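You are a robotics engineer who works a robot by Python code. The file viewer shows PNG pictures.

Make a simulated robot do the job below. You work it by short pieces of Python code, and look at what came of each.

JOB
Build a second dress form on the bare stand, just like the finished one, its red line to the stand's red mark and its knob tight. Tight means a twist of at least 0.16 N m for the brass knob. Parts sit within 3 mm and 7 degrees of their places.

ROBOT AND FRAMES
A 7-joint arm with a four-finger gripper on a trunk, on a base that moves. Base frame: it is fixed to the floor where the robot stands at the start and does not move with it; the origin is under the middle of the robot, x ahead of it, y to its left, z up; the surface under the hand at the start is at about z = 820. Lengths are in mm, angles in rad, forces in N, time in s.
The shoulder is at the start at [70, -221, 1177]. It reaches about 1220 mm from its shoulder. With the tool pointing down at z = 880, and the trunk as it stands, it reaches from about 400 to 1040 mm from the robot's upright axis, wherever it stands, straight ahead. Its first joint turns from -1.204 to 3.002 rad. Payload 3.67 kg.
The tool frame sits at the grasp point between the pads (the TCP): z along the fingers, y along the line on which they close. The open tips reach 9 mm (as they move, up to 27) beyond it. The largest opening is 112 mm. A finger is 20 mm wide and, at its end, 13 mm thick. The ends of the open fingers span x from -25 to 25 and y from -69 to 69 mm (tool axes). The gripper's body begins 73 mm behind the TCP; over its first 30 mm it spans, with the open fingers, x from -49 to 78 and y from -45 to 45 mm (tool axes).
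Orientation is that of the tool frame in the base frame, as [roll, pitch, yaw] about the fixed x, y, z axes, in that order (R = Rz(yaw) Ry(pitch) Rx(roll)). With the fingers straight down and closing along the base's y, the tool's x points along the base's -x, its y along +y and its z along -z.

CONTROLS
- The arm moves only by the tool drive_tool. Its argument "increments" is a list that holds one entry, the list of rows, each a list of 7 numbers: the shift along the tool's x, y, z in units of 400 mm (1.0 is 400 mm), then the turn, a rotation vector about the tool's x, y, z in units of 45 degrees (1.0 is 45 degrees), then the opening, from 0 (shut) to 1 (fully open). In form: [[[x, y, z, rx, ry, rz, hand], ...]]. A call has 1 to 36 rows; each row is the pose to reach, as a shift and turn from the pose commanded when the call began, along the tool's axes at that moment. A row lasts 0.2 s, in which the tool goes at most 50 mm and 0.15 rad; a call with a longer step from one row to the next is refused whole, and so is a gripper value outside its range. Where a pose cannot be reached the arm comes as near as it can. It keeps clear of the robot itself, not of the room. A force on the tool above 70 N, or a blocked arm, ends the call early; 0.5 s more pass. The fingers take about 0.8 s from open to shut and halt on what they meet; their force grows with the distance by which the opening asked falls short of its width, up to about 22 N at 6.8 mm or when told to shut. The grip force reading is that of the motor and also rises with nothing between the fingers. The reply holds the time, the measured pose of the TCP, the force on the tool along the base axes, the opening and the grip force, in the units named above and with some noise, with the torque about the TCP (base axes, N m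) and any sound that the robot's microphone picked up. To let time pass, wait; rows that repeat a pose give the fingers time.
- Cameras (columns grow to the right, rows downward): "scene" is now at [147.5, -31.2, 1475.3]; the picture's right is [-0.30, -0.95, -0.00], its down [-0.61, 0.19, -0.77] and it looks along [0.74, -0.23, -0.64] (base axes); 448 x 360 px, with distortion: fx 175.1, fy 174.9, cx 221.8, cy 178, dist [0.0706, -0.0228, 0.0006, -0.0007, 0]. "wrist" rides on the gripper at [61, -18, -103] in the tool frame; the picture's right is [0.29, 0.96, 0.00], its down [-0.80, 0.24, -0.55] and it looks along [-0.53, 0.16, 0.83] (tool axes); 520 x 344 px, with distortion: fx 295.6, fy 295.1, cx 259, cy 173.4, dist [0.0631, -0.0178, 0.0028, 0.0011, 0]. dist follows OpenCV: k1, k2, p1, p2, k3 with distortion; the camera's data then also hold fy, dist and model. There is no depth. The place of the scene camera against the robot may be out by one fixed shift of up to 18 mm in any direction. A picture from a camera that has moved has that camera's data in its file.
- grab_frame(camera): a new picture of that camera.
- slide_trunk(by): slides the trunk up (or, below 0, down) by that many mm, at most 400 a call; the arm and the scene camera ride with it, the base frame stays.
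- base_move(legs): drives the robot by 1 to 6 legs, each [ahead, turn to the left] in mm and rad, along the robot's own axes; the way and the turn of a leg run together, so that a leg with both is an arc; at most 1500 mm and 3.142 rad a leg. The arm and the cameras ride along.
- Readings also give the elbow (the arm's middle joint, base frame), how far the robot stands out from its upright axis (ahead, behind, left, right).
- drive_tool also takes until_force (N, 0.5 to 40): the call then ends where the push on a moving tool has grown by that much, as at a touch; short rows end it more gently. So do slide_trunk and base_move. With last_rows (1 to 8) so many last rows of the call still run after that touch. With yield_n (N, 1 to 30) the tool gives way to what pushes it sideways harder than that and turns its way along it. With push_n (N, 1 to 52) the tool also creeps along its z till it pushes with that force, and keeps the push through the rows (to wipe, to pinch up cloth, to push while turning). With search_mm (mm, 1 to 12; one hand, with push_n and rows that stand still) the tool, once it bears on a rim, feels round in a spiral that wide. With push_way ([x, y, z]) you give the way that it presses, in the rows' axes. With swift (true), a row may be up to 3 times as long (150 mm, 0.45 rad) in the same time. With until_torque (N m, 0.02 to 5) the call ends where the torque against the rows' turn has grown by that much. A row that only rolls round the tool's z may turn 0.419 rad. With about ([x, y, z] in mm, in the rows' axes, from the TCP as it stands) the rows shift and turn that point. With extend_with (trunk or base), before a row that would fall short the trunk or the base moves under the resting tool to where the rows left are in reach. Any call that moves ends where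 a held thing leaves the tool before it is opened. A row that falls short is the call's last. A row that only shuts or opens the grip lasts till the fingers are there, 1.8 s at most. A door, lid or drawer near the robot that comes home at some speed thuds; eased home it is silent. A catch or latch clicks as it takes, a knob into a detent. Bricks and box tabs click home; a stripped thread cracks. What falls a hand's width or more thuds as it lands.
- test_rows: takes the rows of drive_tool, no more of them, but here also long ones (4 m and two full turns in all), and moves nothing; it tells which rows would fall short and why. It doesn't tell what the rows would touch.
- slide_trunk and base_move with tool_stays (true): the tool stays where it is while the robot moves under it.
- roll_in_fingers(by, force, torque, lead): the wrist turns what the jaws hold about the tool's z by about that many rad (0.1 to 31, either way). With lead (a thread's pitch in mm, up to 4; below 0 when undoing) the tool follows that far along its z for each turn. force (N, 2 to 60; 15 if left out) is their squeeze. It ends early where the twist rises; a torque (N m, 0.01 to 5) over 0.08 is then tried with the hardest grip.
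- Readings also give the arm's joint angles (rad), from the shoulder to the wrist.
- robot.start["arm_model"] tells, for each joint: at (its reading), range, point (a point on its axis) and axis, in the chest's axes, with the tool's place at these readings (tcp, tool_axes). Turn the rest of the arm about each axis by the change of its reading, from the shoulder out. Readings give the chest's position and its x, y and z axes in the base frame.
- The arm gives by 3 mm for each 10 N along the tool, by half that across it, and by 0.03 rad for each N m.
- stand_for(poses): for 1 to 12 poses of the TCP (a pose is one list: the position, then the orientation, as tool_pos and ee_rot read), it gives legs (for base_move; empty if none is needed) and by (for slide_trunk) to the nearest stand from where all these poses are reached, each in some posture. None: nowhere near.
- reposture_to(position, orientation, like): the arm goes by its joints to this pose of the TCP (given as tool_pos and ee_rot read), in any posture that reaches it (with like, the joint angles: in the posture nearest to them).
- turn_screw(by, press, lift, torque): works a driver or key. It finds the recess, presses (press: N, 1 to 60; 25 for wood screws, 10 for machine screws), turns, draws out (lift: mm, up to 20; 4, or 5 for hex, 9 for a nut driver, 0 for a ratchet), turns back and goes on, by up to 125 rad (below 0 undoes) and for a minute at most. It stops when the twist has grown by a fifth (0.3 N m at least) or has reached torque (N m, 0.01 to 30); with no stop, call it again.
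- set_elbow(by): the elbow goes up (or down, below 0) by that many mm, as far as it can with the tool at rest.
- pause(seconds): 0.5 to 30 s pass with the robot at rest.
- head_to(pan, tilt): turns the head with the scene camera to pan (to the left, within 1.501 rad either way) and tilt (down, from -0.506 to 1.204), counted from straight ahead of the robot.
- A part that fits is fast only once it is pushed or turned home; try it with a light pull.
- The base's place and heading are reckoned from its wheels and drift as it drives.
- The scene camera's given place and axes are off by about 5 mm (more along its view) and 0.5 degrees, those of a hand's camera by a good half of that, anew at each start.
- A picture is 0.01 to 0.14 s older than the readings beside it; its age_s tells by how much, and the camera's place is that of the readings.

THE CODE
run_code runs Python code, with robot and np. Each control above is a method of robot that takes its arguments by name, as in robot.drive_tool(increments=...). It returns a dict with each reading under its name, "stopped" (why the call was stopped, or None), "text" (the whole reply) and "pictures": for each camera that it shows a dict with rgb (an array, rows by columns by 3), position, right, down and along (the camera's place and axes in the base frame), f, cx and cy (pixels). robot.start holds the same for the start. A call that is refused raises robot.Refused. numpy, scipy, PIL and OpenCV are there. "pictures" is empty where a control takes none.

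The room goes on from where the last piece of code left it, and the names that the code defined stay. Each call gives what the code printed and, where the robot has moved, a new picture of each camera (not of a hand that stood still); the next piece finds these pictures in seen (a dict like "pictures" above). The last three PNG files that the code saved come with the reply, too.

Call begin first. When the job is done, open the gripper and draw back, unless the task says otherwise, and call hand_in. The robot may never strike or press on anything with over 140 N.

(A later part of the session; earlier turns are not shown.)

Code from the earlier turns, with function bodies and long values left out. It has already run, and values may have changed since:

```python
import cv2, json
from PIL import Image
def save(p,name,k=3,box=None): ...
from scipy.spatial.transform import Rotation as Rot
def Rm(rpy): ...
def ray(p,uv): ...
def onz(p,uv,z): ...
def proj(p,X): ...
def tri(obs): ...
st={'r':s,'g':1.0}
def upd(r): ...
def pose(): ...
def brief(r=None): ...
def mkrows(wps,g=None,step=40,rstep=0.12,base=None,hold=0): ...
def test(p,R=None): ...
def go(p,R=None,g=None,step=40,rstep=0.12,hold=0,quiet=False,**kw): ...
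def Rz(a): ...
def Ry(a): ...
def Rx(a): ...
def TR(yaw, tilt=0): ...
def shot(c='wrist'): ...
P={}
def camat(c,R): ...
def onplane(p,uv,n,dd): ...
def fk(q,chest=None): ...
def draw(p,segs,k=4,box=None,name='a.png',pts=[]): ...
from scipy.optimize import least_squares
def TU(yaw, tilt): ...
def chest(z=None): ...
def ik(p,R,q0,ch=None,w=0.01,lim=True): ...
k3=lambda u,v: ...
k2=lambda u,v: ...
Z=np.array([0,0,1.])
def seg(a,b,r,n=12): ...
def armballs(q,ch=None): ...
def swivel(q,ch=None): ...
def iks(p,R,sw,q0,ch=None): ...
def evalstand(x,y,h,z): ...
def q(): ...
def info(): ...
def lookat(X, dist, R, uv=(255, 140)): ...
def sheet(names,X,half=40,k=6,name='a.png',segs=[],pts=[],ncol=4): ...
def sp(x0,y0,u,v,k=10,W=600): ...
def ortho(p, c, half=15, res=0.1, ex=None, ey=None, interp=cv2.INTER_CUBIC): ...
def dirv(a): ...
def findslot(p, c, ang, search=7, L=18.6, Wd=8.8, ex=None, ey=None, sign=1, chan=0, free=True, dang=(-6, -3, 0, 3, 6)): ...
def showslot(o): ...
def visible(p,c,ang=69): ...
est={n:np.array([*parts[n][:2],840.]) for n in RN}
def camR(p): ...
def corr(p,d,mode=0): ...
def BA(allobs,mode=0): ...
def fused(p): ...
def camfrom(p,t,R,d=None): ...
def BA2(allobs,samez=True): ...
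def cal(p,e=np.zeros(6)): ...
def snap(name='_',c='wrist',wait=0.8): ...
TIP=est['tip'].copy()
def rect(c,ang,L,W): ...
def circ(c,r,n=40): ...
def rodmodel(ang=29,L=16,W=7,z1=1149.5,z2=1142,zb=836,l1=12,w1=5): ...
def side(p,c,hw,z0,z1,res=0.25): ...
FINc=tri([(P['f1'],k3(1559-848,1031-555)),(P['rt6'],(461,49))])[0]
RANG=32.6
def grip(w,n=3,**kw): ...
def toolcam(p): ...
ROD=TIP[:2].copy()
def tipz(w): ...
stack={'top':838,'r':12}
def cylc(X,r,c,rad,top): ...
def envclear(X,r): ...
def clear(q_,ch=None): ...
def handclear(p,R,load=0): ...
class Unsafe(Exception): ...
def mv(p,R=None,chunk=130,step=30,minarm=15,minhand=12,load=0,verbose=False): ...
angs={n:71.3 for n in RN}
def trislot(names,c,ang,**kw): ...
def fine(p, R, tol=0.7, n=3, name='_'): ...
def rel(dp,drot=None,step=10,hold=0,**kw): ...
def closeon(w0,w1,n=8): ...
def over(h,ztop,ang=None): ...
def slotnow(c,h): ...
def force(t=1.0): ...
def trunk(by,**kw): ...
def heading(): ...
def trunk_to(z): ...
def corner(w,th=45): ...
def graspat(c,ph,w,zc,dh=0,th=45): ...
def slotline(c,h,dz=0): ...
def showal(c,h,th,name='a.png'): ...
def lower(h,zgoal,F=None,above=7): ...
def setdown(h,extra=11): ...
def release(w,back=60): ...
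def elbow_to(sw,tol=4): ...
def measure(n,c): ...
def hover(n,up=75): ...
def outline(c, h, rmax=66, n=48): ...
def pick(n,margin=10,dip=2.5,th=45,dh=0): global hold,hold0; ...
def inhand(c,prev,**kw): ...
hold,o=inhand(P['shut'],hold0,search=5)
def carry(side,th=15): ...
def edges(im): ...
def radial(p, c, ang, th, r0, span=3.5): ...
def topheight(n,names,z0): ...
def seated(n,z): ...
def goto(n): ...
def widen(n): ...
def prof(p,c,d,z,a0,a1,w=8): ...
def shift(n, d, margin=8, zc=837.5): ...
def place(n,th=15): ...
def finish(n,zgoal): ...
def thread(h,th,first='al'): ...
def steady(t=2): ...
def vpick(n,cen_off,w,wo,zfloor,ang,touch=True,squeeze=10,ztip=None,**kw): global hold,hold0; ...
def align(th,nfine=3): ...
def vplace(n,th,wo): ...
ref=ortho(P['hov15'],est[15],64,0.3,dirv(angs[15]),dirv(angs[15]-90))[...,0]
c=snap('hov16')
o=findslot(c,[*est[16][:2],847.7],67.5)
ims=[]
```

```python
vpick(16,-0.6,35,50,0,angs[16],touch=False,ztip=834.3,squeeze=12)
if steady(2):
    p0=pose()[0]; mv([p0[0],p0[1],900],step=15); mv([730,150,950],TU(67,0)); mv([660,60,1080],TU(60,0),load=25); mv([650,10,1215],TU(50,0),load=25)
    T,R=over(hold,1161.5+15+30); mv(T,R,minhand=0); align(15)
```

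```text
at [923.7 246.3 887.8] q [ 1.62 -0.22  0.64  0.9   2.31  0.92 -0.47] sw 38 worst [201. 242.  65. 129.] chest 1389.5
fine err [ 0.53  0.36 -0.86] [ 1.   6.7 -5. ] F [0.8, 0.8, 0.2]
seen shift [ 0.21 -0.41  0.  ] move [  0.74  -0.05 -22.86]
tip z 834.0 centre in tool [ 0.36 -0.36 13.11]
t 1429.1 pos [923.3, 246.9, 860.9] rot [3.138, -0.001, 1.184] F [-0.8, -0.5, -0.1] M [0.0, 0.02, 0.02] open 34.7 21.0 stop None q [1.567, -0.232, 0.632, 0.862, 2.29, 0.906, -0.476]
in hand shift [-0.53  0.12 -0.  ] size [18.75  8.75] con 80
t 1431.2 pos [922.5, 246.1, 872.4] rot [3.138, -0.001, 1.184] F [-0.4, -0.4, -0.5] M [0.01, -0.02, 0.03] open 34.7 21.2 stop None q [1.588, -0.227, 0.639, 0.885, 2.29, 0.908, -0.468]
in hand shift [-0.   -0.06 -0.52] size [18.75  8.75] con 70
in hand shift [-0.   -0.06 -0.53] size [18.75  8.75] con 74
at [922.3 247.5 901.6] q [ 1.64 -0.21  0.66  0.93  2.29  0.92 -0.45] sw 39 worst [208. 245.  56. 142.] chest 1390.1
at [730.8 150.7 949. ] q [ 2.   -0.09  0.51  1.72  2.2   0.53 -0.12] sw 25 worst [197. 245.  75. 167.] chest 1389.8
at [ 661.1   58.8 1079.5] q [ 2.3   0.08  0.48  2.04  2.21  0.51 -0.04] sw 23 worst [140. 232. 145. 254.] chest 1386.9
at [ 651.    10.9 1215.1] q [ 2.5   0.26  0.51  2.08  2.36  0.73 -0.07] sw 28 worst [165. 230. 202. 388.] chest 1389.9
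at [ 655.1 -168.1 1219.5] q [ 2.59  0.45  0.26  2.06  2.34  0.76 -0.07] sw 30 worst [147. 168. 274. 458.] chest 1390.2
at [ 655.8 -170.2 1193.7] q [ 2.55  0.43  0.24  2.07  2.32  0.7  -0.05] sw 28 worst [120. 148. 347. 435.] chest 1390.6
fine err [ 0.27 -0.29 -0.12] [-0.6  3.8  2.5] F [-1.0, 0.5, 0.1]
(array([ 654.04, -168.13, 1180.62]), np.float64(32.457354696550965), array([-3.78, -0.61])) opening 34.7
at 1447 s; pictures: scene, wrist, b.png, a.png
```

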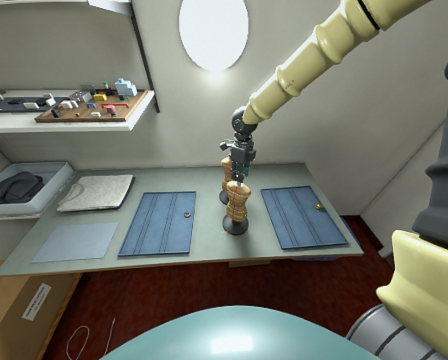

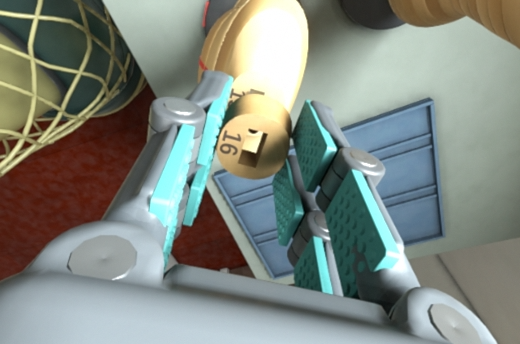

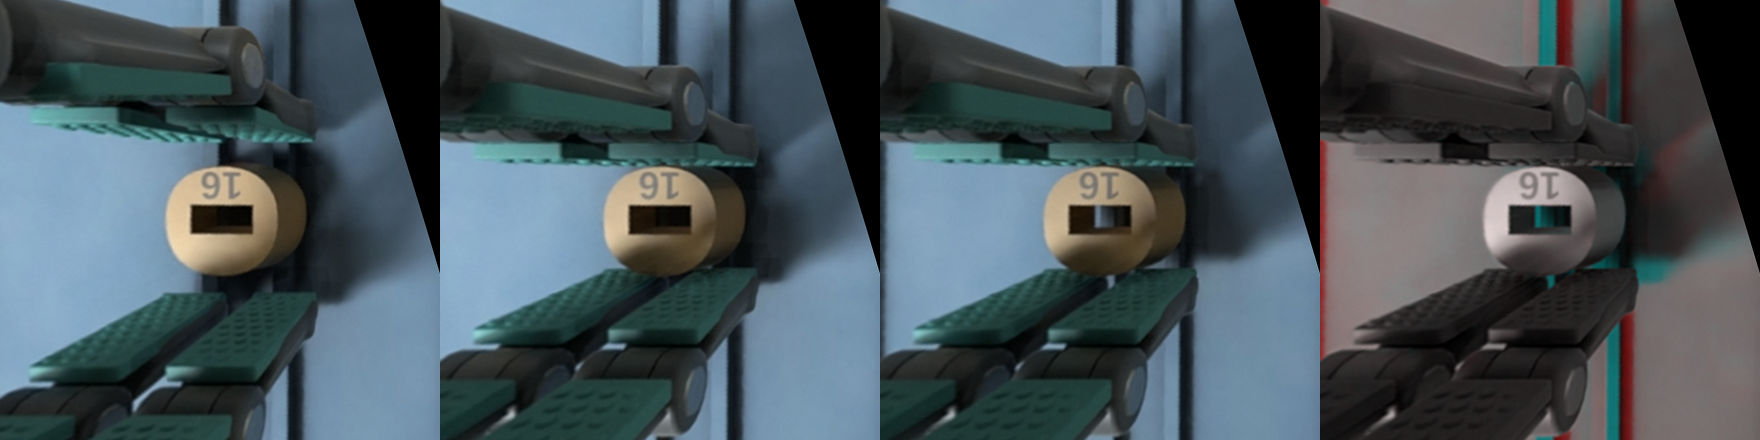

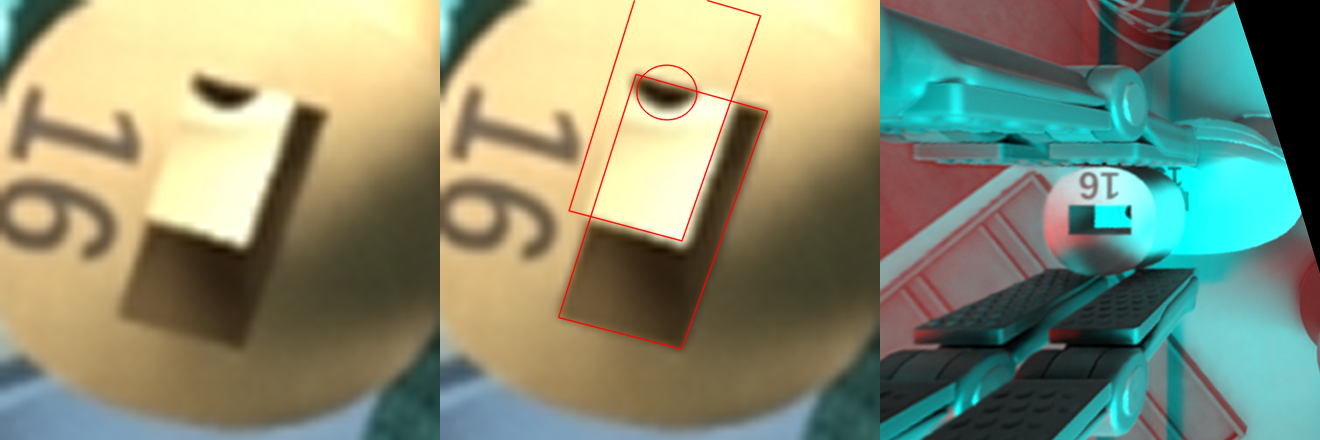

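```python
P['al']['T']=P['al']['T']-0.6*dirv(RANG)
vplace(16,15,60); save(P['after']['rgb'][0:200,160:360],'c.png',3)
mv([660,20,1215],TU(60,0)); mv([760,70,1000],TU(67,0)); elbow_to(25)
mv([814,58,900],TU(67,0)); c=snap('hovcollar')
o=findslot(c,[*est['collar'][:2],835.6],67); est['collar']=o['c']; angs['collar']=o['ang']; print(o['c'],o['ang'],o['L'],o['W'])
cc=o['c']; draw(c,[circ(cc,17.5),circ([cc[0],cc[1],825.6],17.5)],7,(210,55,310,155),'a.png');
```

```text
thread False [-2.2 -1.4 -1.8] [-0.03  0.01 -0.02] (array([ 654.1 , -167.65, 1152.28]), np.float64(32.433688768118515), array([-2.46, -0.31]))
set True [-1.3 -2.1  1. ] [-0.02  0.08  0.02] goal 1140 got 1140.1
at [ 659.7   18.6 1216.6] q [ 2.47  0.28  0.56  2.06  2.31  0.76 -0.19] sw 31 worst [163. 198. 204. 456.] chest 1389.8
at [ 761.7   69.1 1000.1] q [ 2.05  0.08  0.52  1.73  2.2   0.62 -0.27] sw 29 worst [142. 187. 119. 240.] chest 1389.8
swivel 29 clear [149. 187. 119. 240.] elbow [558.6, -145.1, 1602.4] chest z 1389.8
at [814.7  57.8 901.4] q [ 1.85  0.06  0.5   1.5   2.18  0.62 -0.34] sw 30 worst [104. 136. 160. 142.] chest 1389.6
[813.64  58.44 835.6 ] 66.94934602435671 18.597916193266144 8.698078433846558
at 1473 s; pictures: scene, wrist, c.png, a.png
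```

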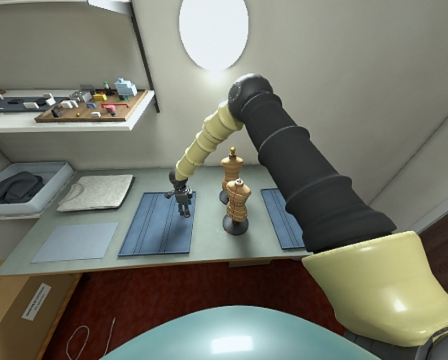

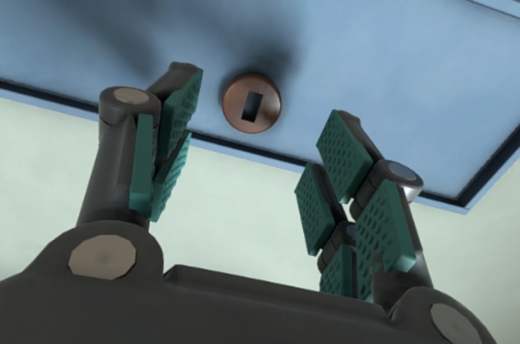

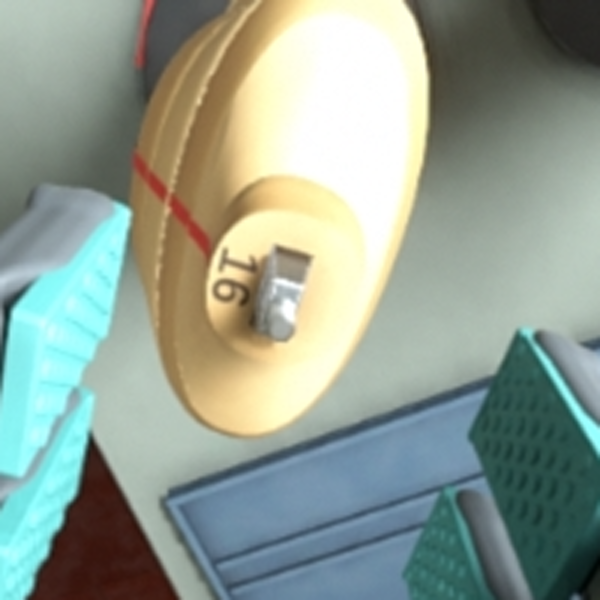

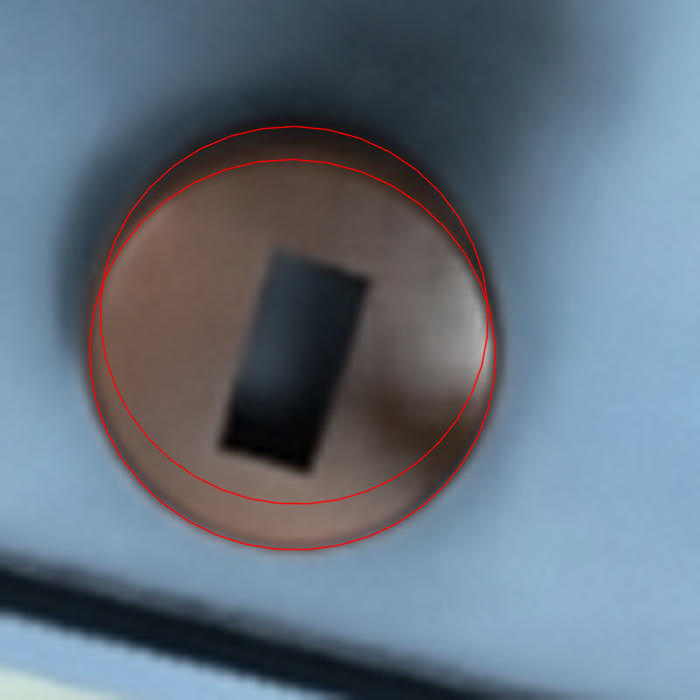

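```python
vpick('collar',0,36.5,52,0,angs['collar'],touch=False,ztip=827.7,squeeze=12)
if steady(2):
    p0=pose()[0]; mv([p0[0],p0[1],930],step=15); mv([680,50,1080],TU(60,0),load=25); mv([650,10,1215],TU(50,0),load=25)
    T,R=over(hold,1161.5+10+30); mv(T,R,minhand=0); align(10)
```

```text
at [813.8  58.9 884.6] q [ 1.82  0.04  0.49  1.48  2.16  0.61 -0.33] sw 30 worst [ 96. 134. 169. 123.] chest 1389.3
fine err [0.97 0.87 0.41] [-7.  -3.7  0.1] F [-0.1, 0.3, -1.4]
seen shift [-0.19 -0.16  0.  ] move [  0.78   0.71 -21.59]
tip z 826.6 centre in tool [ 1.04  0.31 17.74]
t 1481.7 pos [813.8, 57.0, 853.5] rot [-3.137, -0.006, 1.169] F [-0.7, 0.8, 0.7] M [-0.01, -0.01, -0.03] open 35.2 20.1 stop None q [1.778, 0.038, 0.482, 1.449, 2.178, 0.585, -0.354]
in hand shift [-0.77 -0.36  0.3 ] size [18.75  8.75] con 56
t 1483.7 pos [813.5, 58.1, 864.7] rot [-3.137, -0.006, 1.17] F [-0.7, 0.2, -0.7] M [0.0, -0.01, 0.01] open 35.2 20.5 stop None q [1.798, 0.044, 0.489, 1.464, 2.178, 0.593, -0.351]
in hand shift [-0.08 -0.02 -0.  ] size [18.75  8.75] con 51
in hand shift [-0.08 -0.02  0.  ] size [18.75  8.75] con 52
at [814.2  57.4 930.6] q [ 1.9   0.07  0.52  1.53  2.21  0.64 -0.36] sw 31 worst [117. 140. 145. 171.] chest 1389.2
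at [ 680.9   48.4 1077.3] q [ 2.27  0.11  0.48  1.99  2.21  0.55 -0.08] sw 25 worst [123. 182. 134. 247.] chest 1389.2
at [ 649.5   12.2 1215.1] q [ 2.5   0.26  0.52  2.08  2.35  0.73 -0.06] sw 29 worst [150. 221. 195. 387.] chest 1389.4
at [ 652.3 -168.9 1217.2] q [ 2.59  0.46  0.26  2.07  2.33  0.75 -0.07] sw 30 worst [143. 167. 277. 457.] chest 1389.5
at [ 656.7 -168.8 1193.6] q [ 2.54  0.46  0.26  2.06  2.31  0.72 -0.06] sw 30 worst [121. 146. 349. 436.] chest 1390.8
fine err [-0.08  0.2  -0.15] [1.3 4.5 6.9] F [0.8, 0.2, 0.3]
(array([ 654.42, -168.65, 1175.65]), np.float64(32.20664516352903), array([-4.49,  1.33])) opening 35.2
at 1500 s; pictures: scene, wrist, b.png, a.png
```

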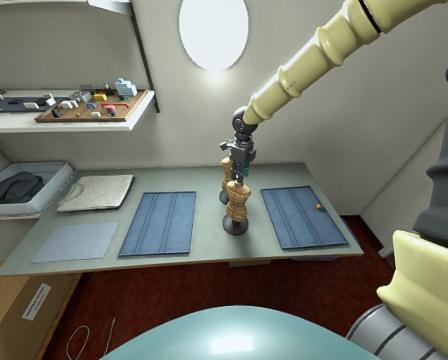

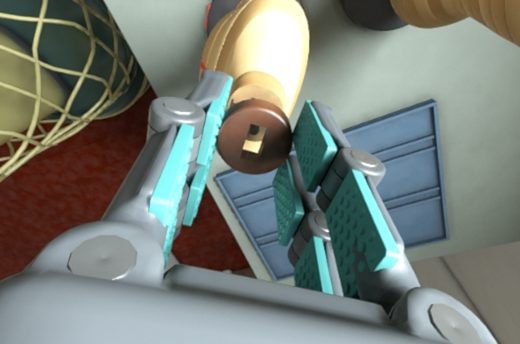

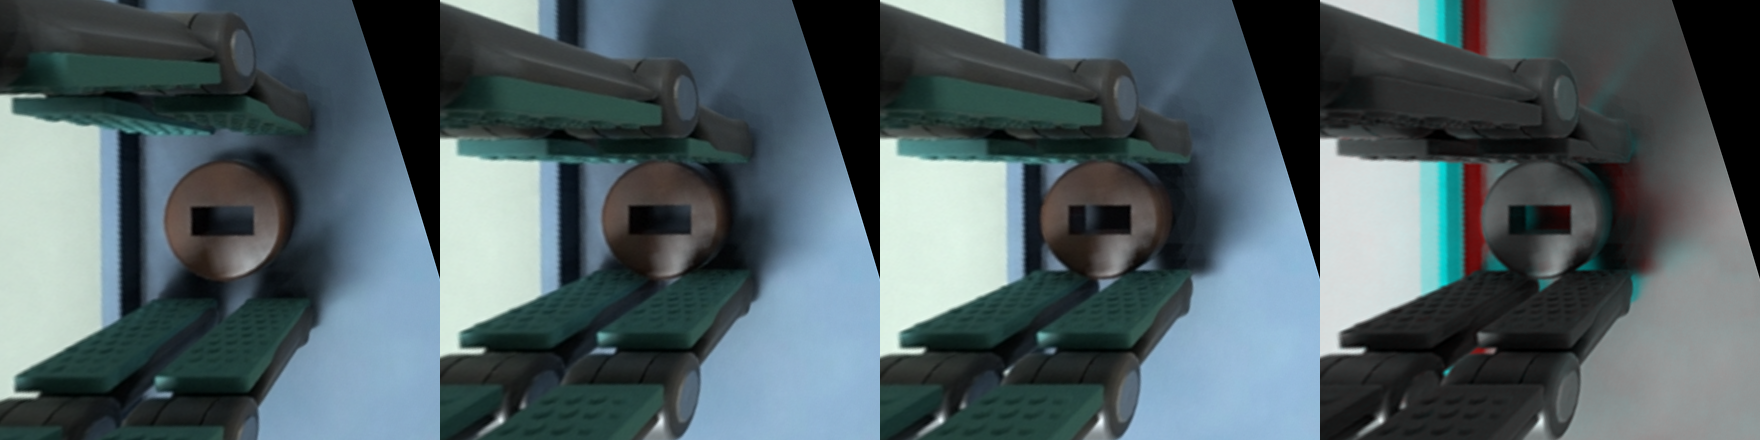

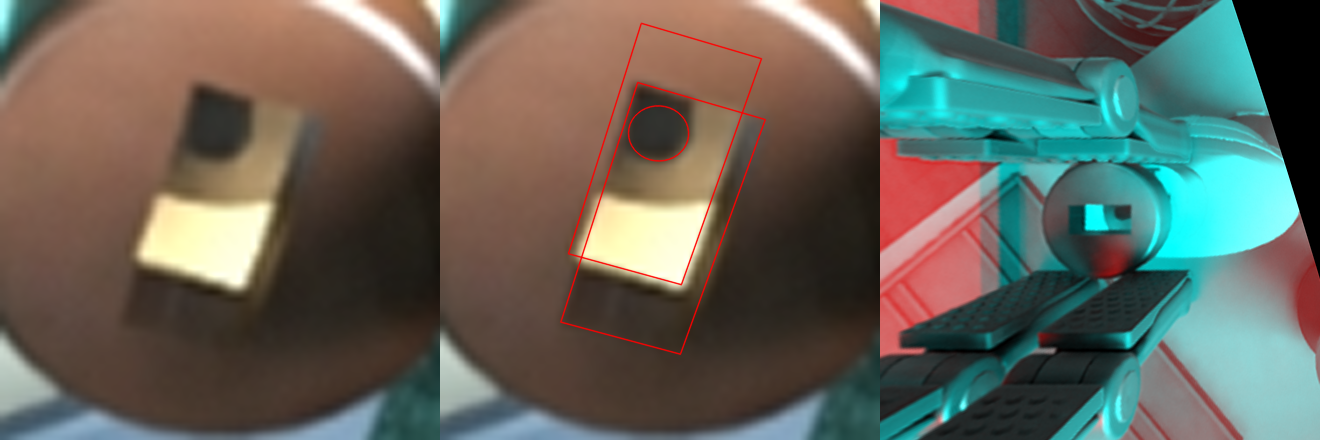

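```python
c=P['al']; C=slotnow(c,hold)[0]
r=rel(np.r_[(ROD-C[:2])*0.8+0.4*dirv(RANG)[:2],1157-C[2]],step=1.5,until_force=4); brief()
c=snap('lo',wait=0.5); z=slotnow(c,hold)[0][2]; print(slotnow(c,hold))
r=rel([0,0,1147-z],step=0.7,until_force=3.5); F,M=force(0.6); c=snap('sd',wait=0); print(bool(r['stopped']),F,M,slotnow(c,hold))
if abs(slotnow(c,hold)[0][2]-1150)<2.5:
    closeon(st['r']['opening'],60,n=4); rel([0,0,50],step=12,until_force=8); stack.update(top=1150); c=snap('aftercollar',wait=0.5)
    draw(c,[circ([*ROD,1150],17.5),circ(TIP,2.2)],7,(205,60,305,160),'a.png')
```

```text
t 1502.9 pos [653.3, -169.9, 1174.9] rot [-3.141, -0.009, 0.568] F [-0.8, 1.4, -0.5] M [0.01, -0.03, -0.01] open 35.2 20.4 stop None q [2.52, 0.431, 0.237, 2.07, 2.299, 0.667, -0.031]
(array([ 653.69, -168.94, 1156.64]), np.float64(32.13407629786039), array([-5.15,  1.98]))
True [-0.7 -0.5  1.1] [ 0.07  0.02 -0.03] (array([ 653.41, -168.42, 1149.25]), np.float64(32.14894236223894), array([-2.85,  2.28]))
at 1512 s; pictures: scene, wrist, a.png
```

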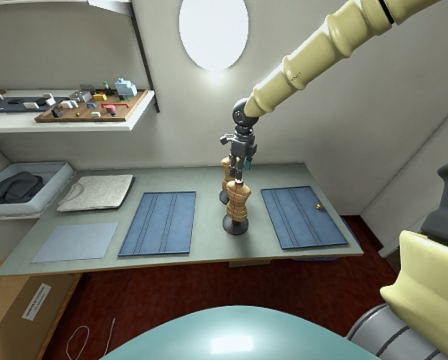

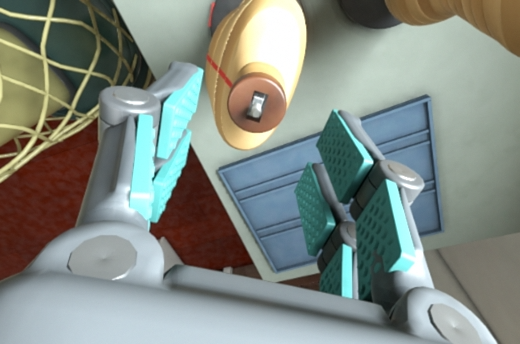

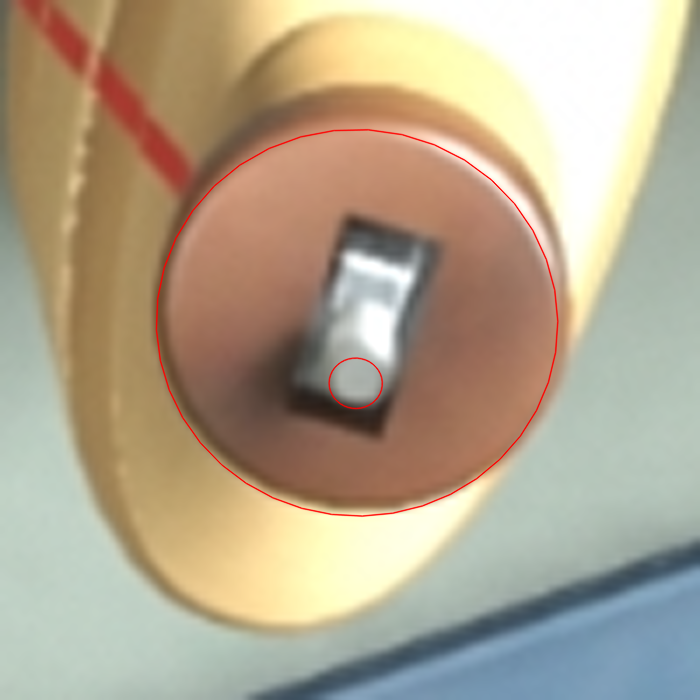

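```python
K,res=tri([(P['c11'],(179,220)),(P['c9'],(0,0))][:1]+[(P['pre'] if 0 else P['c6'],(409/1.2,352/1.2))]); print(K,res)
K=onz(P['c11'],(179,220),852); print(K)
grip(60); mv([590,-330,1215],TU(60,0)); mv([K[0],K[1],1000],TU(71,0),verbose=True)
R=TU(71,50); mv(K+[0,0,55]-25*dirv(71),R,verbose=True); snap('k1')
R=TU(161,0); mv(K+[0,0,60],R,verbose=True); snap('k2')
sheet(['k1','k2'],K,half=55,k=6)
```

```text
[ 548.34 -651.88  841.8 ] [array([ 3.6, -3.5]), array([2.7, 4. ])]
[ 542.81 -651.33  852.  ]
at [ 590.4 -330.8 1215.9] q [ 2.75  0.78  0.07  2.08  2.12  0.92 -0.67] sw 43 worst [157. 179. 434. 457.] chest 1389.1
[ 575.  -438.9 1144.1] [ 2.71  0.94 -0.04  1.97  2.    0.9  -0.88] 45 [208. 240. 623. 385.] [206. 239. 622. 384.]
[ 558.3 -542.6 1073.4] [ 2.64  1.06 -0.1   1.8   1.95  0.87 -1.11] 46 [281. 309. 725. 313.] [283. 310. 727. 312.]
[ 551.7 -594.6 1038.4] [ 2.58  1.11 -0.09  1.72  1.94  0.88 -1.21] 47 [326. 348. 746. 278.] [330. 352. 741. 277.]
[ 541.1 -657.3  997.3] [ 2.48  1.19 -0.03  1.57  1.96  0.87 -1.38] 47 [389. 403. 748. 236.] [381. 395. 746. 240.]
at [ 541.1 -657.3  997.3] q [ 2.48  1.19 -0.03  1.57  1.96  0.87 -1.38] sw 47 worst [208. 240. 623. 236.] chest 1390.0
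[ 539.1 -665.2  952. ] [ 2.2   1.36  0.3   1.37  2.37  1.01 -1.81] 56 [457. 473. 755. 180.] [458. 475. 748. 179.]
[ 535.  -669.8  909.6] [ 1.46  1.37  1.    1.11  2.77  1.28 -2.15] 57 [466. 526. 760.  99.] [459. 530. 755.  97.]
at [ 535.  -669.8  909.6] q [ 1.46  1.37  1.    1.11  2.77  1.28 -2.15] sw 57 worst [457. 473. 755.  99.] chest 1382.6
[ 537.7 -663.   910.7] [ 1.52  1.37  1.07  1.21  2.35  1.3  -2.38] 64 [464. 484. 761. 126.] [463. 485. 761. 124.]
[ 540.7 -662.3  908.9] [ 1.59  1.39  1.05  1.35  1.98  1.23 -2.64] 67 [433. 442. 755. 142.] [430. 439. 761. 144.]
[ 540.  -651.2  911.9] [ 1.65  1.45  1.03  1.56  1.56  1.11 -2.82] 70 [374. 394. 753. 153.] [376. 394. 755. 152.]
at [ 540.  -651.2  911.9] q [ 1.65  1.45  1.03  1.56  1.56  1.11 -2.82] sw 70 worst [374. 394. 753. 126.] chest 1374.8
at 1533 s; pictures: scene, wrist, a.png
```

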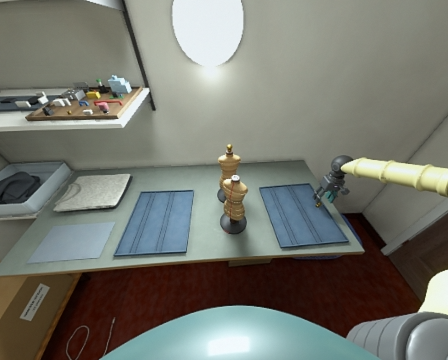

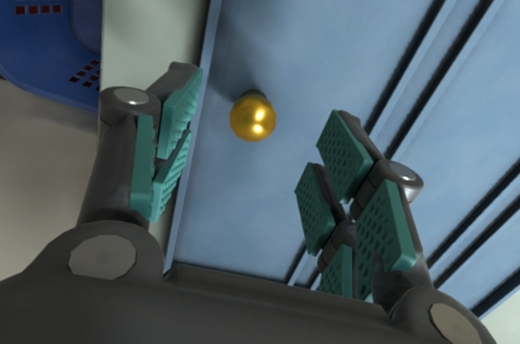

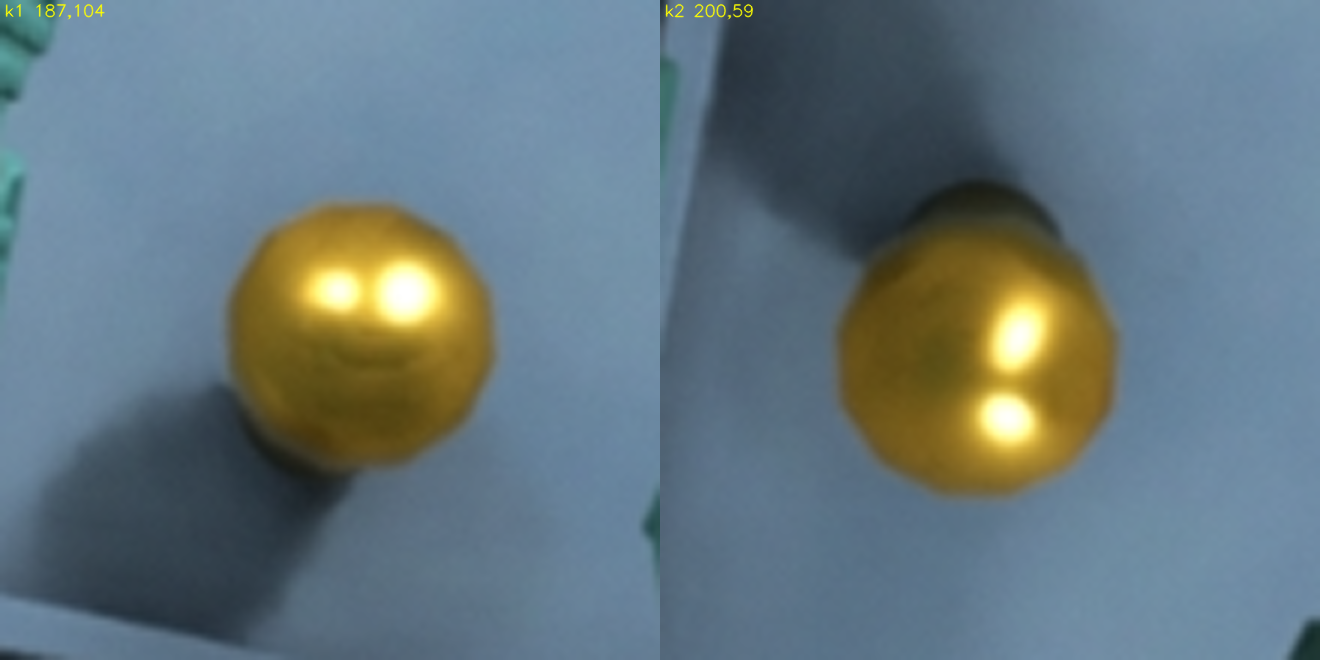

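```python
K,res=tri([(P['k1'],sp(187,104,361,335,6,660)),(P['k2'],sp(200,59,977,358,6,660)),(P['c11'],(178.7,220.3))]); print(K,res)
def knobsegs(c,up=Z,ex=np.array([1.,0,0])):
    ey=np.cross(up,ex)
    return [[c+up*h+r_*(ex*np.cos(a)+ey*np.sin(a)) for a in np.linspace(0,6.29,40)] for h,r_ in [(0,14),(-26,9.6),(-14,9.6)]]
sheet(['k1','k2','c11'],K,half=40,k=7,segs=knobsegs(K))
Image.fromarray(side(P['f1'],FINc,30,1135,1195,0.1)).save('b.png')
```

```text
[ 545.66 -652.29  850.44] [array([-0.5,  1.6]), array([ 1.2, -0.6]), array([0.3, 1.1])]
at 1533 s; pictures: a.png, b.png
```

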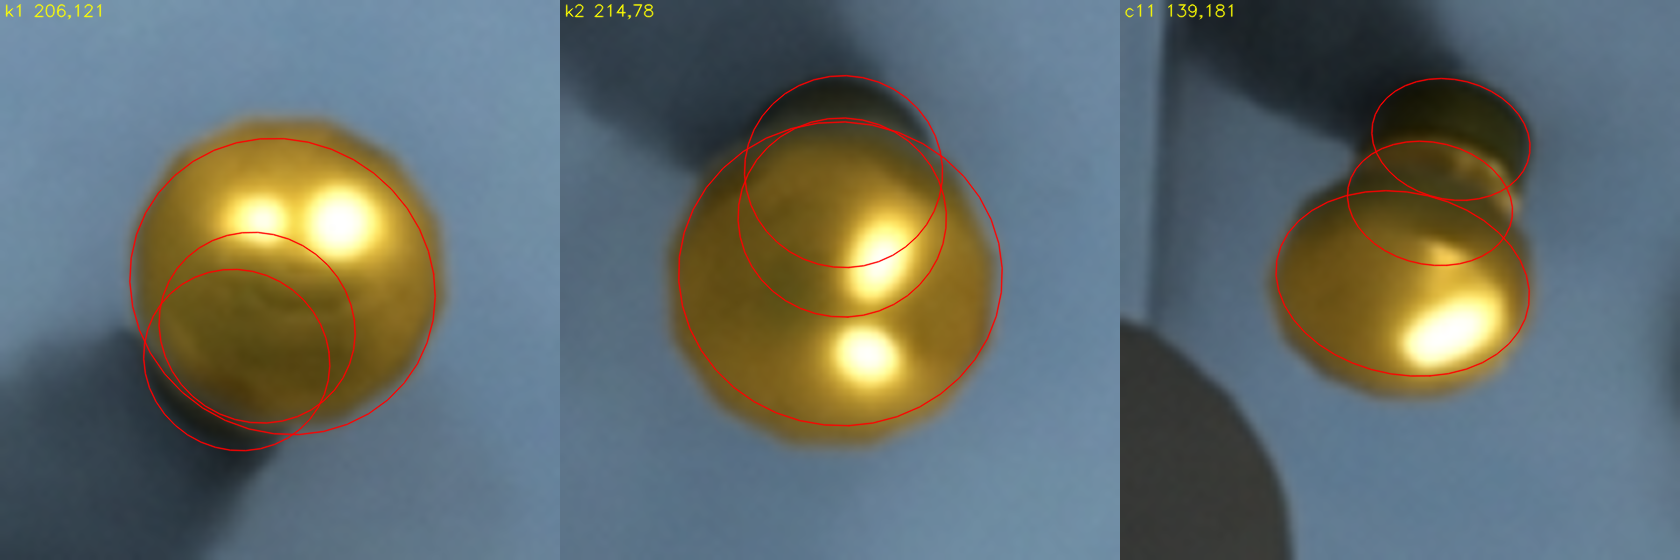

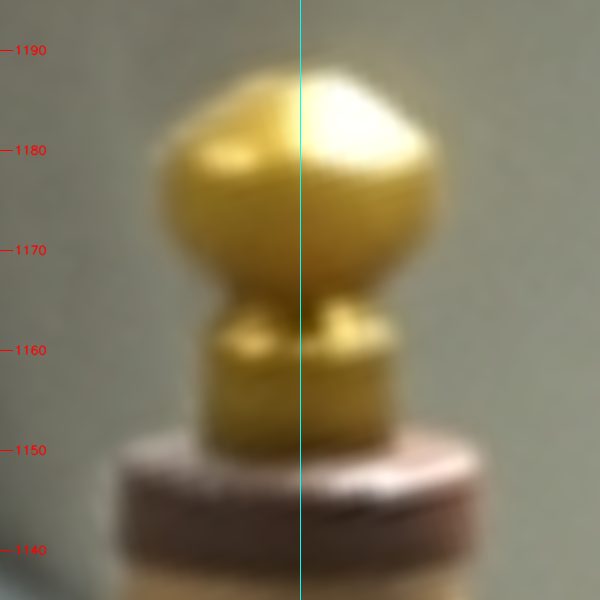

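```python
K=np.array([545.5,-652.3,852.0]); R=TU(71,0); G=K+[0,0,15]
grip(48); mv(G+[0,0,40],R,verbose=True); c=fine(G+[0,0,30],R,n=2)
def ballfit(c,K):
    im=ortho(c,K,25,0.1,dirv(0),dirv(-90)).astype(float); m=((im[...,0]-im[...,2])>8).astype(np.uint8)
    m=cv2.morphologyEx(m,cv2.MORPH_CLOSE,np.ones((25,25),np.uint8)); cs,_=cv2.findContours(m,cv2.RETR_EXTERNAL,cv2.CHAIN_APPROX_NONE); ct=max(cs,key=cv2.contourArea)[:,0]
    X=K+((ct[:,:1]-249.5)*0.1)*dirv(0)+((ct[:,1:]-249.5)*0.1)*dirv(-90)
    a=(K-c['position'])*[1,1,0]; a/=np.linalg.norm(a); b=np.cross(Z,a)
    u=(X-K)@a; v=(X-K)@b; far=u>-4
    r_=least_squares(lambda x:np.hypot((u[far]-x[0]),v[far]-x[1])-x[2],[0,0,14],loss='soft_l1',f_scale=0.2).x
    return r_,a,b
print(ballfit(c,K))
r=rel(G-c['T'],step=2.5,until_force=3.5); c=snap('kpre',wait=0.5); print(r['stopped'],c['T']-G,ballfit(c,K))
draw(c,knobsegs(K),5,(180,70,340,220),'a.png');
```

```text
[ 542.1 -652.   910.6] [ 1.66  1.44  1.01  1.54  1.58  1.1  -2.31] 69 [373. 392. 750. 151.] [376. 395. 750. 150.]
[ 544.9 -650.5  908.5] [ 1.67  1.43  0.99  1.54  1.59  1.09 -1.79] 69 [374. 392. 749. 150.] [376. 394. 750. 149.]
[ 545.1 -653.6  907.9] [ 1.68  1.43  0.97  1.53  1.59  1.08 -1.27] 68 [376. 394. 749. 148.] [376. 393. 749. 147.]
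at [ 545.1 -653.6  907.9] q [ 1.68  1.43  0.97  1.53  1.59  1.08 -1.27] sw 68 worst [373. 392. 749. 148.] chest 1374.9
fine err [ 2.4  -0.34 -0.73] [-0.5  3.5  1.7] F [1.2, 0.1, 0.9]
(array([ 1.26, -1.6 , 14.29]), array([-0.03, -1.  , -0.  ]), array([ 1.  , -0.03,  0.  ]))
None [ 0.68  0.16 -1.26] (array([ 1.44, -0.93, 14.18]), array([-0.07, -1.  , -0.  ]), array([ 1.  , -0.07,  0.  ]))
at 1544 s; pictures: scene, wrist, a.png
```

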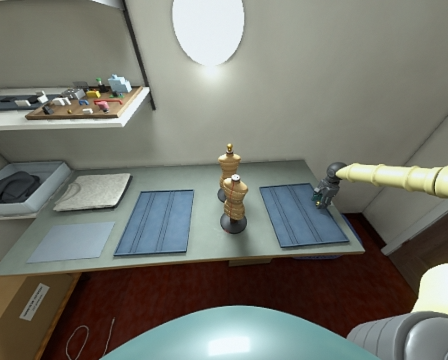

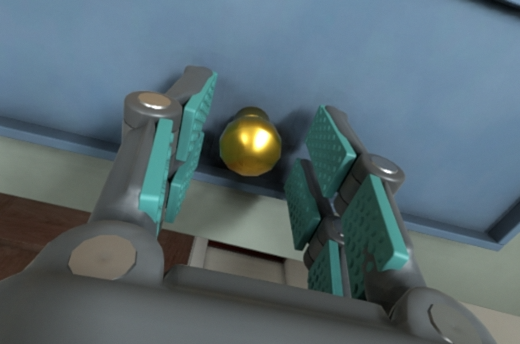

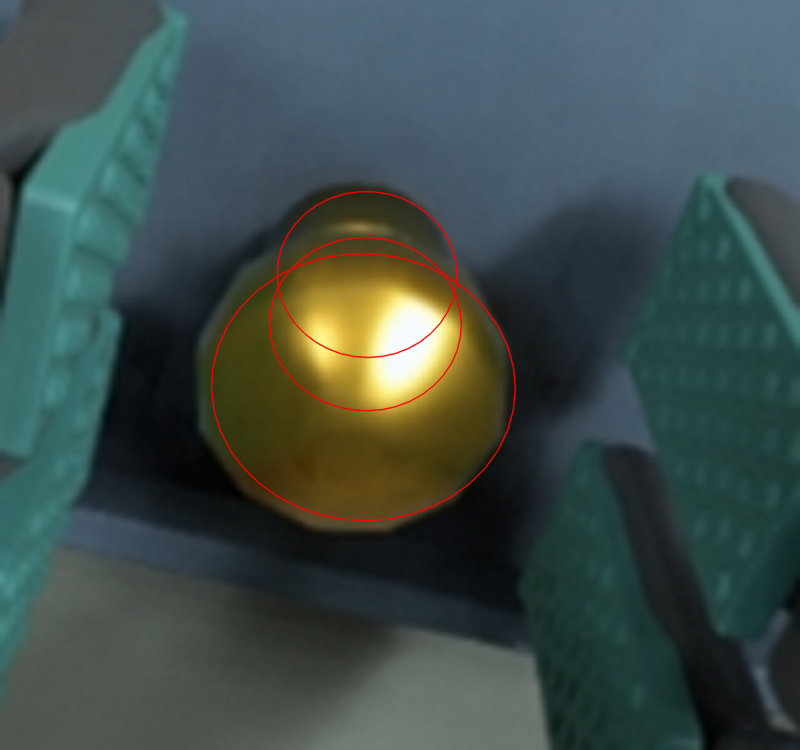

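```python
rel([-1.6,-0.3,0.5],step=1,hold=1); c=snap('kpre',wait=0.8)
ax=[[[0,0,15],[0,0,41.5]]]
def kview(n,zc): return draw(toolcam(P[n]),knobsegs(np.array([0,0,zc]),np.array([0,0,-1.])),6,(205,95,300,190),None)
zc=c['T'][2]-852; print(zc)
closeon(48,33,n=4); r=closeon(33,0,n=14); brief(); snap('kshut',wait=0.5)
rel([0,0,25],step=4); brief(); snap('klift',wait=0.5)
Image.fromarray(np.hstack([kview(n,zc) for n in ('kpre','kshut','klift')])).save('a.png')
```

```text
14.231252931831023
t 1551.1 pos [545.8, -652.9, 868.3] rot [-3.134, -0.001, 1.243] F [-0.2, -0.2, -0.4] M [-0.04, -0.02, 0.03] open 26.4 21.3 stop None q [1.628, 1.384, 0.941, 1.482, 1.627, 1.007, -1.295]
t 1553.5 pos [545.6, -653.7, 891.8] rot [-3.136, -0.002, 1.242] F [0.1, -0.6, -0.7] M [-0.01, -0.01, -0.01] open 26.4 21.2 stop None q [1.674, 1.414, 0.953, 1.52, 1.6, 1.063, -1.279]
at 1554 s; pictures: scene, wrist, a.png
```

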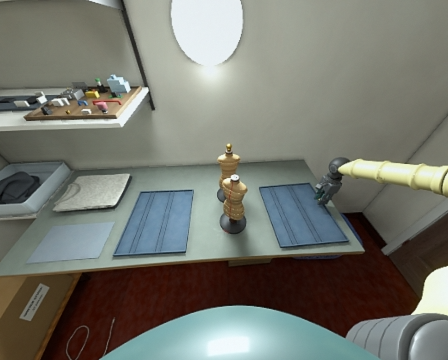

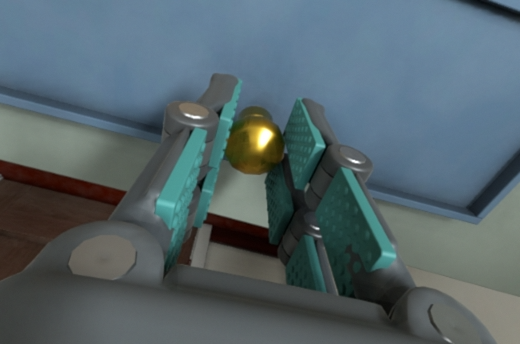

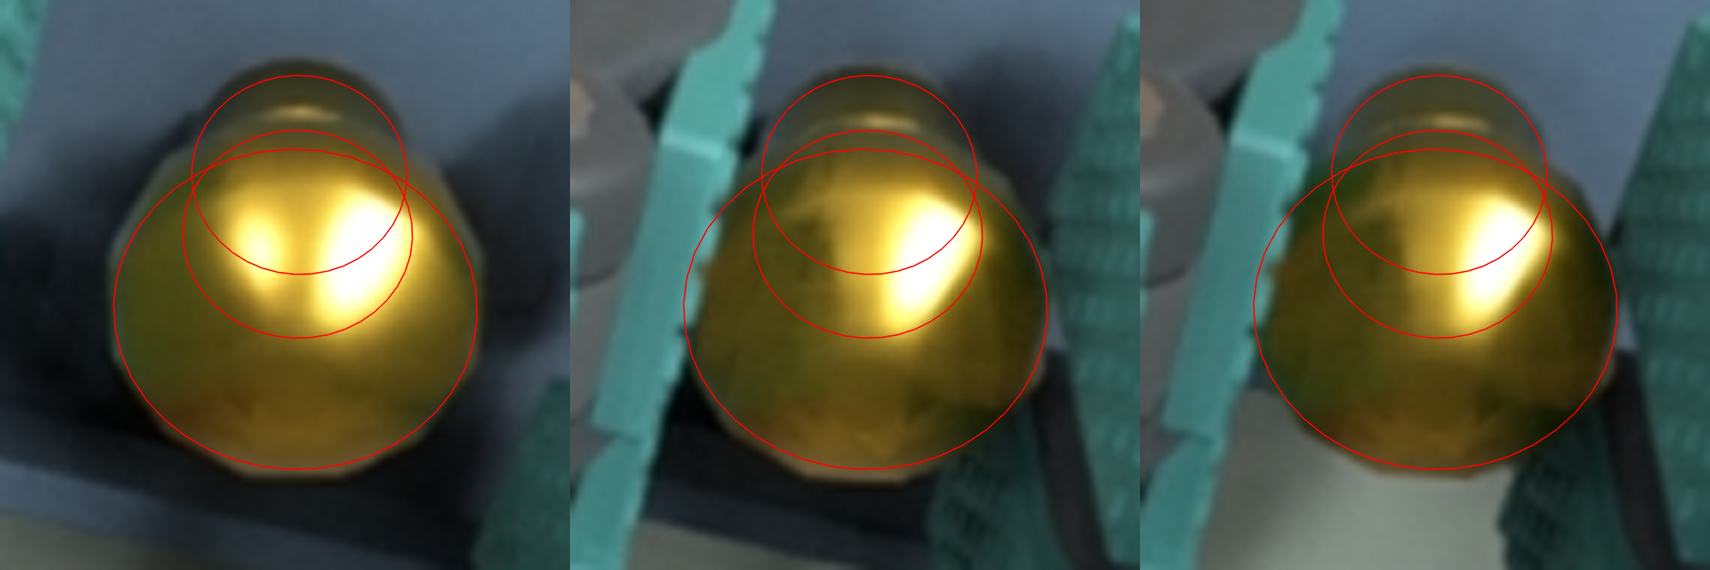

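```python
KB=41.3
mv([546,-640,1000]); mv([580,-350,1260],TU(60,0),load=30); elbow_to(32)
mv([*ROD,1161.5+KB+34],TU(32.6,0),minhand=0); c=snap('ka'); print(c['T'])
mv([*ROD,1161.5+KB+34],TU(122,0),minhand=0); c=snap('kb'); print(c['T'])
sheet(['ka','kb'],TIP,half=35,k=9,segs=[circ(TIP,2.2),circ([*ROD,1150],17.5)])
```

```text
at [ 545.2 -638.5 1000.7] q [ 1.83  1.5   1.02  1.64  1.55  1.29 -1.24] sw 78 worst [368. 383. 751. 241.] chest 1371.4
at [ 580.8 -349.6 1263. ] q [ 2.09  1.35  1.23  2.05  1.75  1.66 -0.48] sw 90 worst [225. 252. 543. 322.] chest 1366.8
swivel 34 clear [236. 259. 543. 444.] elbow [189.3, -380.6, 1765.5] chest z 1369.2
at [ 651.5 -168.8 1239.1] q [ 2.66  0.41  0.23  2.06  2.45  0.79 -0.15] sw 27 worst [164. 184. 349. 445.] chest 1369.7
[ 651.8  -167.71 1238.39]
at [ 656.  -167.9 1237.2] q [ 2.53  0.68  0.5   2.05  2.12  1.03 -1.44] sw 48 worst [161. 179. 345. 443.] chest 1368.4
[ 655.96 -168.66 1236.45]
at 1579 s; pictures: scene, wrist, a.png
```

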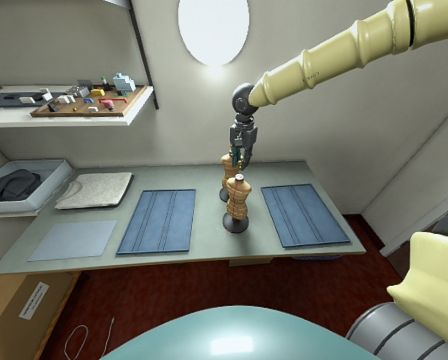

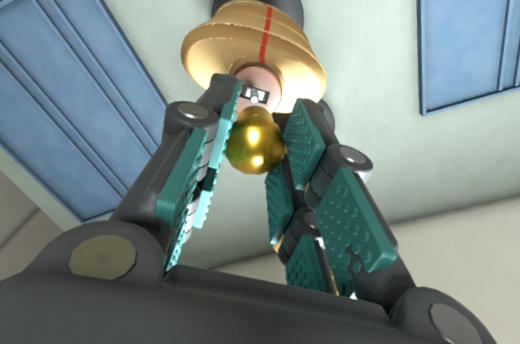

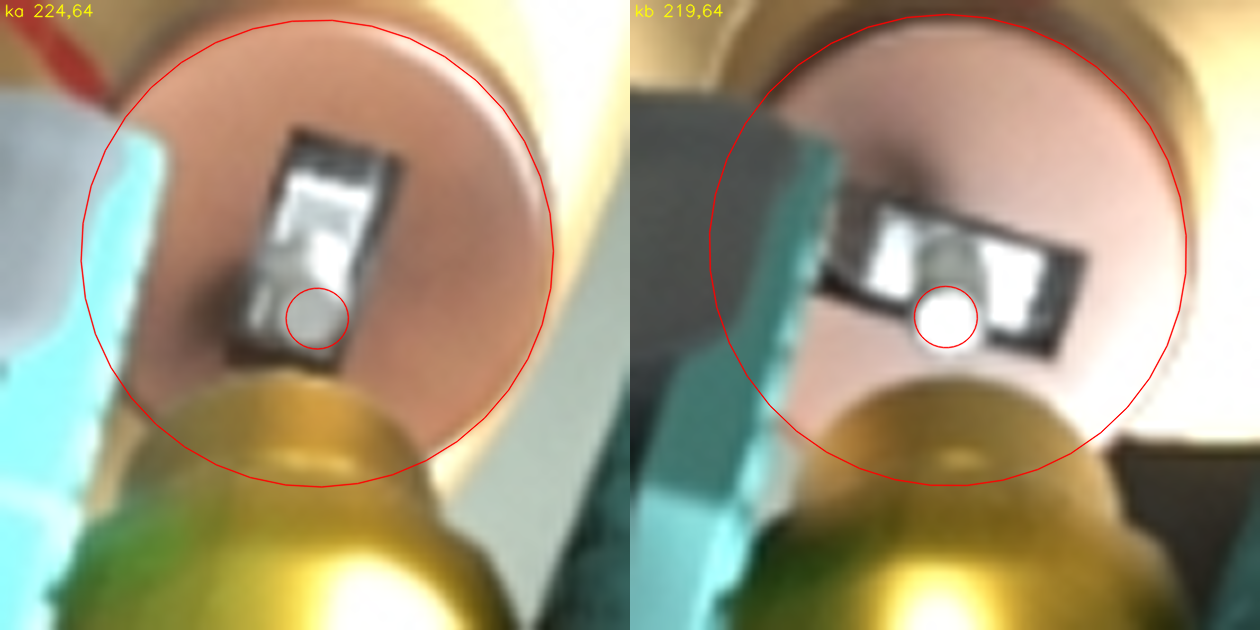

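```python
R=TU(122,0); T=np.array([*ROD,1161.5+KB+4])-0.3*dirv(122)
mv(T+[0,0,8],R,minhand=-30); 
def settle(T,R,n=5,tol=0.55,gain=0.7):
    for i in range(n):
        c=snap('_',wait=0.6); e=T-c['T']; er=Rot.from_matrix(R@c['R'].T).as_rotvec(); eb=e+np.cross(er,c['R'][:,2]*KB)
        print('err',e,'at base',eb[:2],np.round(er*1000,1))
        if np.hypot(*eb[:2])<tol and abs(e[2])<1.5 and np.linalg.norm(er[:2])<0.007: break
        if i==n-1: break
        upd(robot.drive_tool(increments=[mkrows([(c['T']+e*[gain,gain,1],Rot.from_rotvec(er*gain).as_matrix()@c['R'])],base=(c['T'],c['R']),step=10,hold=1)]))
    return c
c=settle(T,R)
r=rel([0,0,-16],step=0.6,until_force=3.5); F,M=force(0.8); c=snap('kt',wait=0); print(bool(r['stopped']),F,M,'base at',c['T']+c['R'][:,2]*KB)
Image.fromarray(np.hstack([kview(n,KB-26.5) for n in ('kb','kt')])).save('a.png')
```

```text
at [ 652.4 -167.6 1214.3] q [ 2.5   0.68  0.49  2.06  2.09  0.99 -1.42] sw 47 worst [140. 165. 348. 444.] chest 1369.3
err [ 1.84 -1.61 -7.47] at base [ 1.78 -1.49] [2.8 1.6 3.7]
err [-0.57 -0.82 -0.87] at base [-0.3  -0.87] [-1.1 -6.5 -6.2]
err [ 0.52 -0.37  1.05] at base [ 0.46 -0.23] [3.5 1.4 4.7]
True [-1.9  0.3 -1.3] [0.01 0.03 0.01] base at [ 654.46 -168.66 1155.27]
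at 1587 s; pictures: scene, wrist, a.png
```

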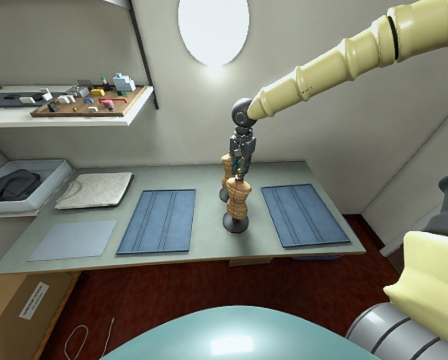

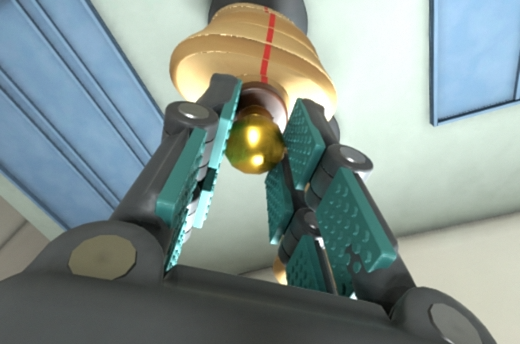

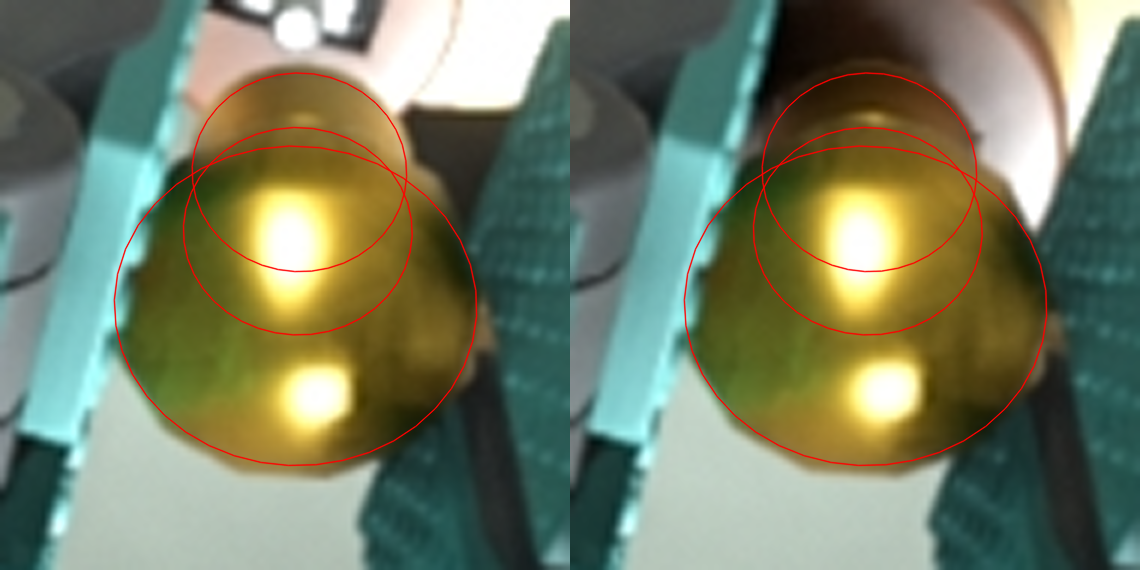

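```python
def kb(c): return c['T']+c['R'][:,2]*KB
r=rel([-0.4,0,-5],step=0.4,until_force=5); print(r['text']); F,M=force(0.8); c=snap('kt',wait=0); print(bool(r['stopped']),F,M,'base at',kb(c))
```

```text
t: 1589.4
tool_pos: [655.1, -168.5, 1196.4]
ee_rot: [-3.141, 0.002, 2.124]
wrist_force: [-0.1, 1.8, 1.1]
moment: [0.03, 0.0, 0.02]
opening: 26.8
finger_force: 21.5
joint angles: [2.477, 0.681, 0.485, 2.061, 2.061, 0.969, -1.414]
elbow: [326.9, -408.6, 1675.4]
joints allow a turn about the tool's z of: [5.061, -1.745]
trunk travel left (down, up): [-818.0, 22.0]
robot x, y, heading: [52.3, 170.1, -0.132]
stands out: [713.0, 280.0, 300.0, 632.0]
chest position: [49.7, 168.7, 1369.4]
chest axes: [[0.991, -0.1338, 0.0], [0.1338, 0.991, 0.0003], [0.0, -0.0003, 1.0]]
head pan, tilt: [-0.3, 0.749]
stops so far: 1
stopped in row 8: the force on the tool changed by as much as was asked; the commanded pose now lies on the row's line, as far along as the tool got
True [0.  1.2 1.3] [ 0.04  0.04 -0.01] base at [ 654.44 -168.72 1155.27]
at 1590 s; pictures: scene, wrist
```

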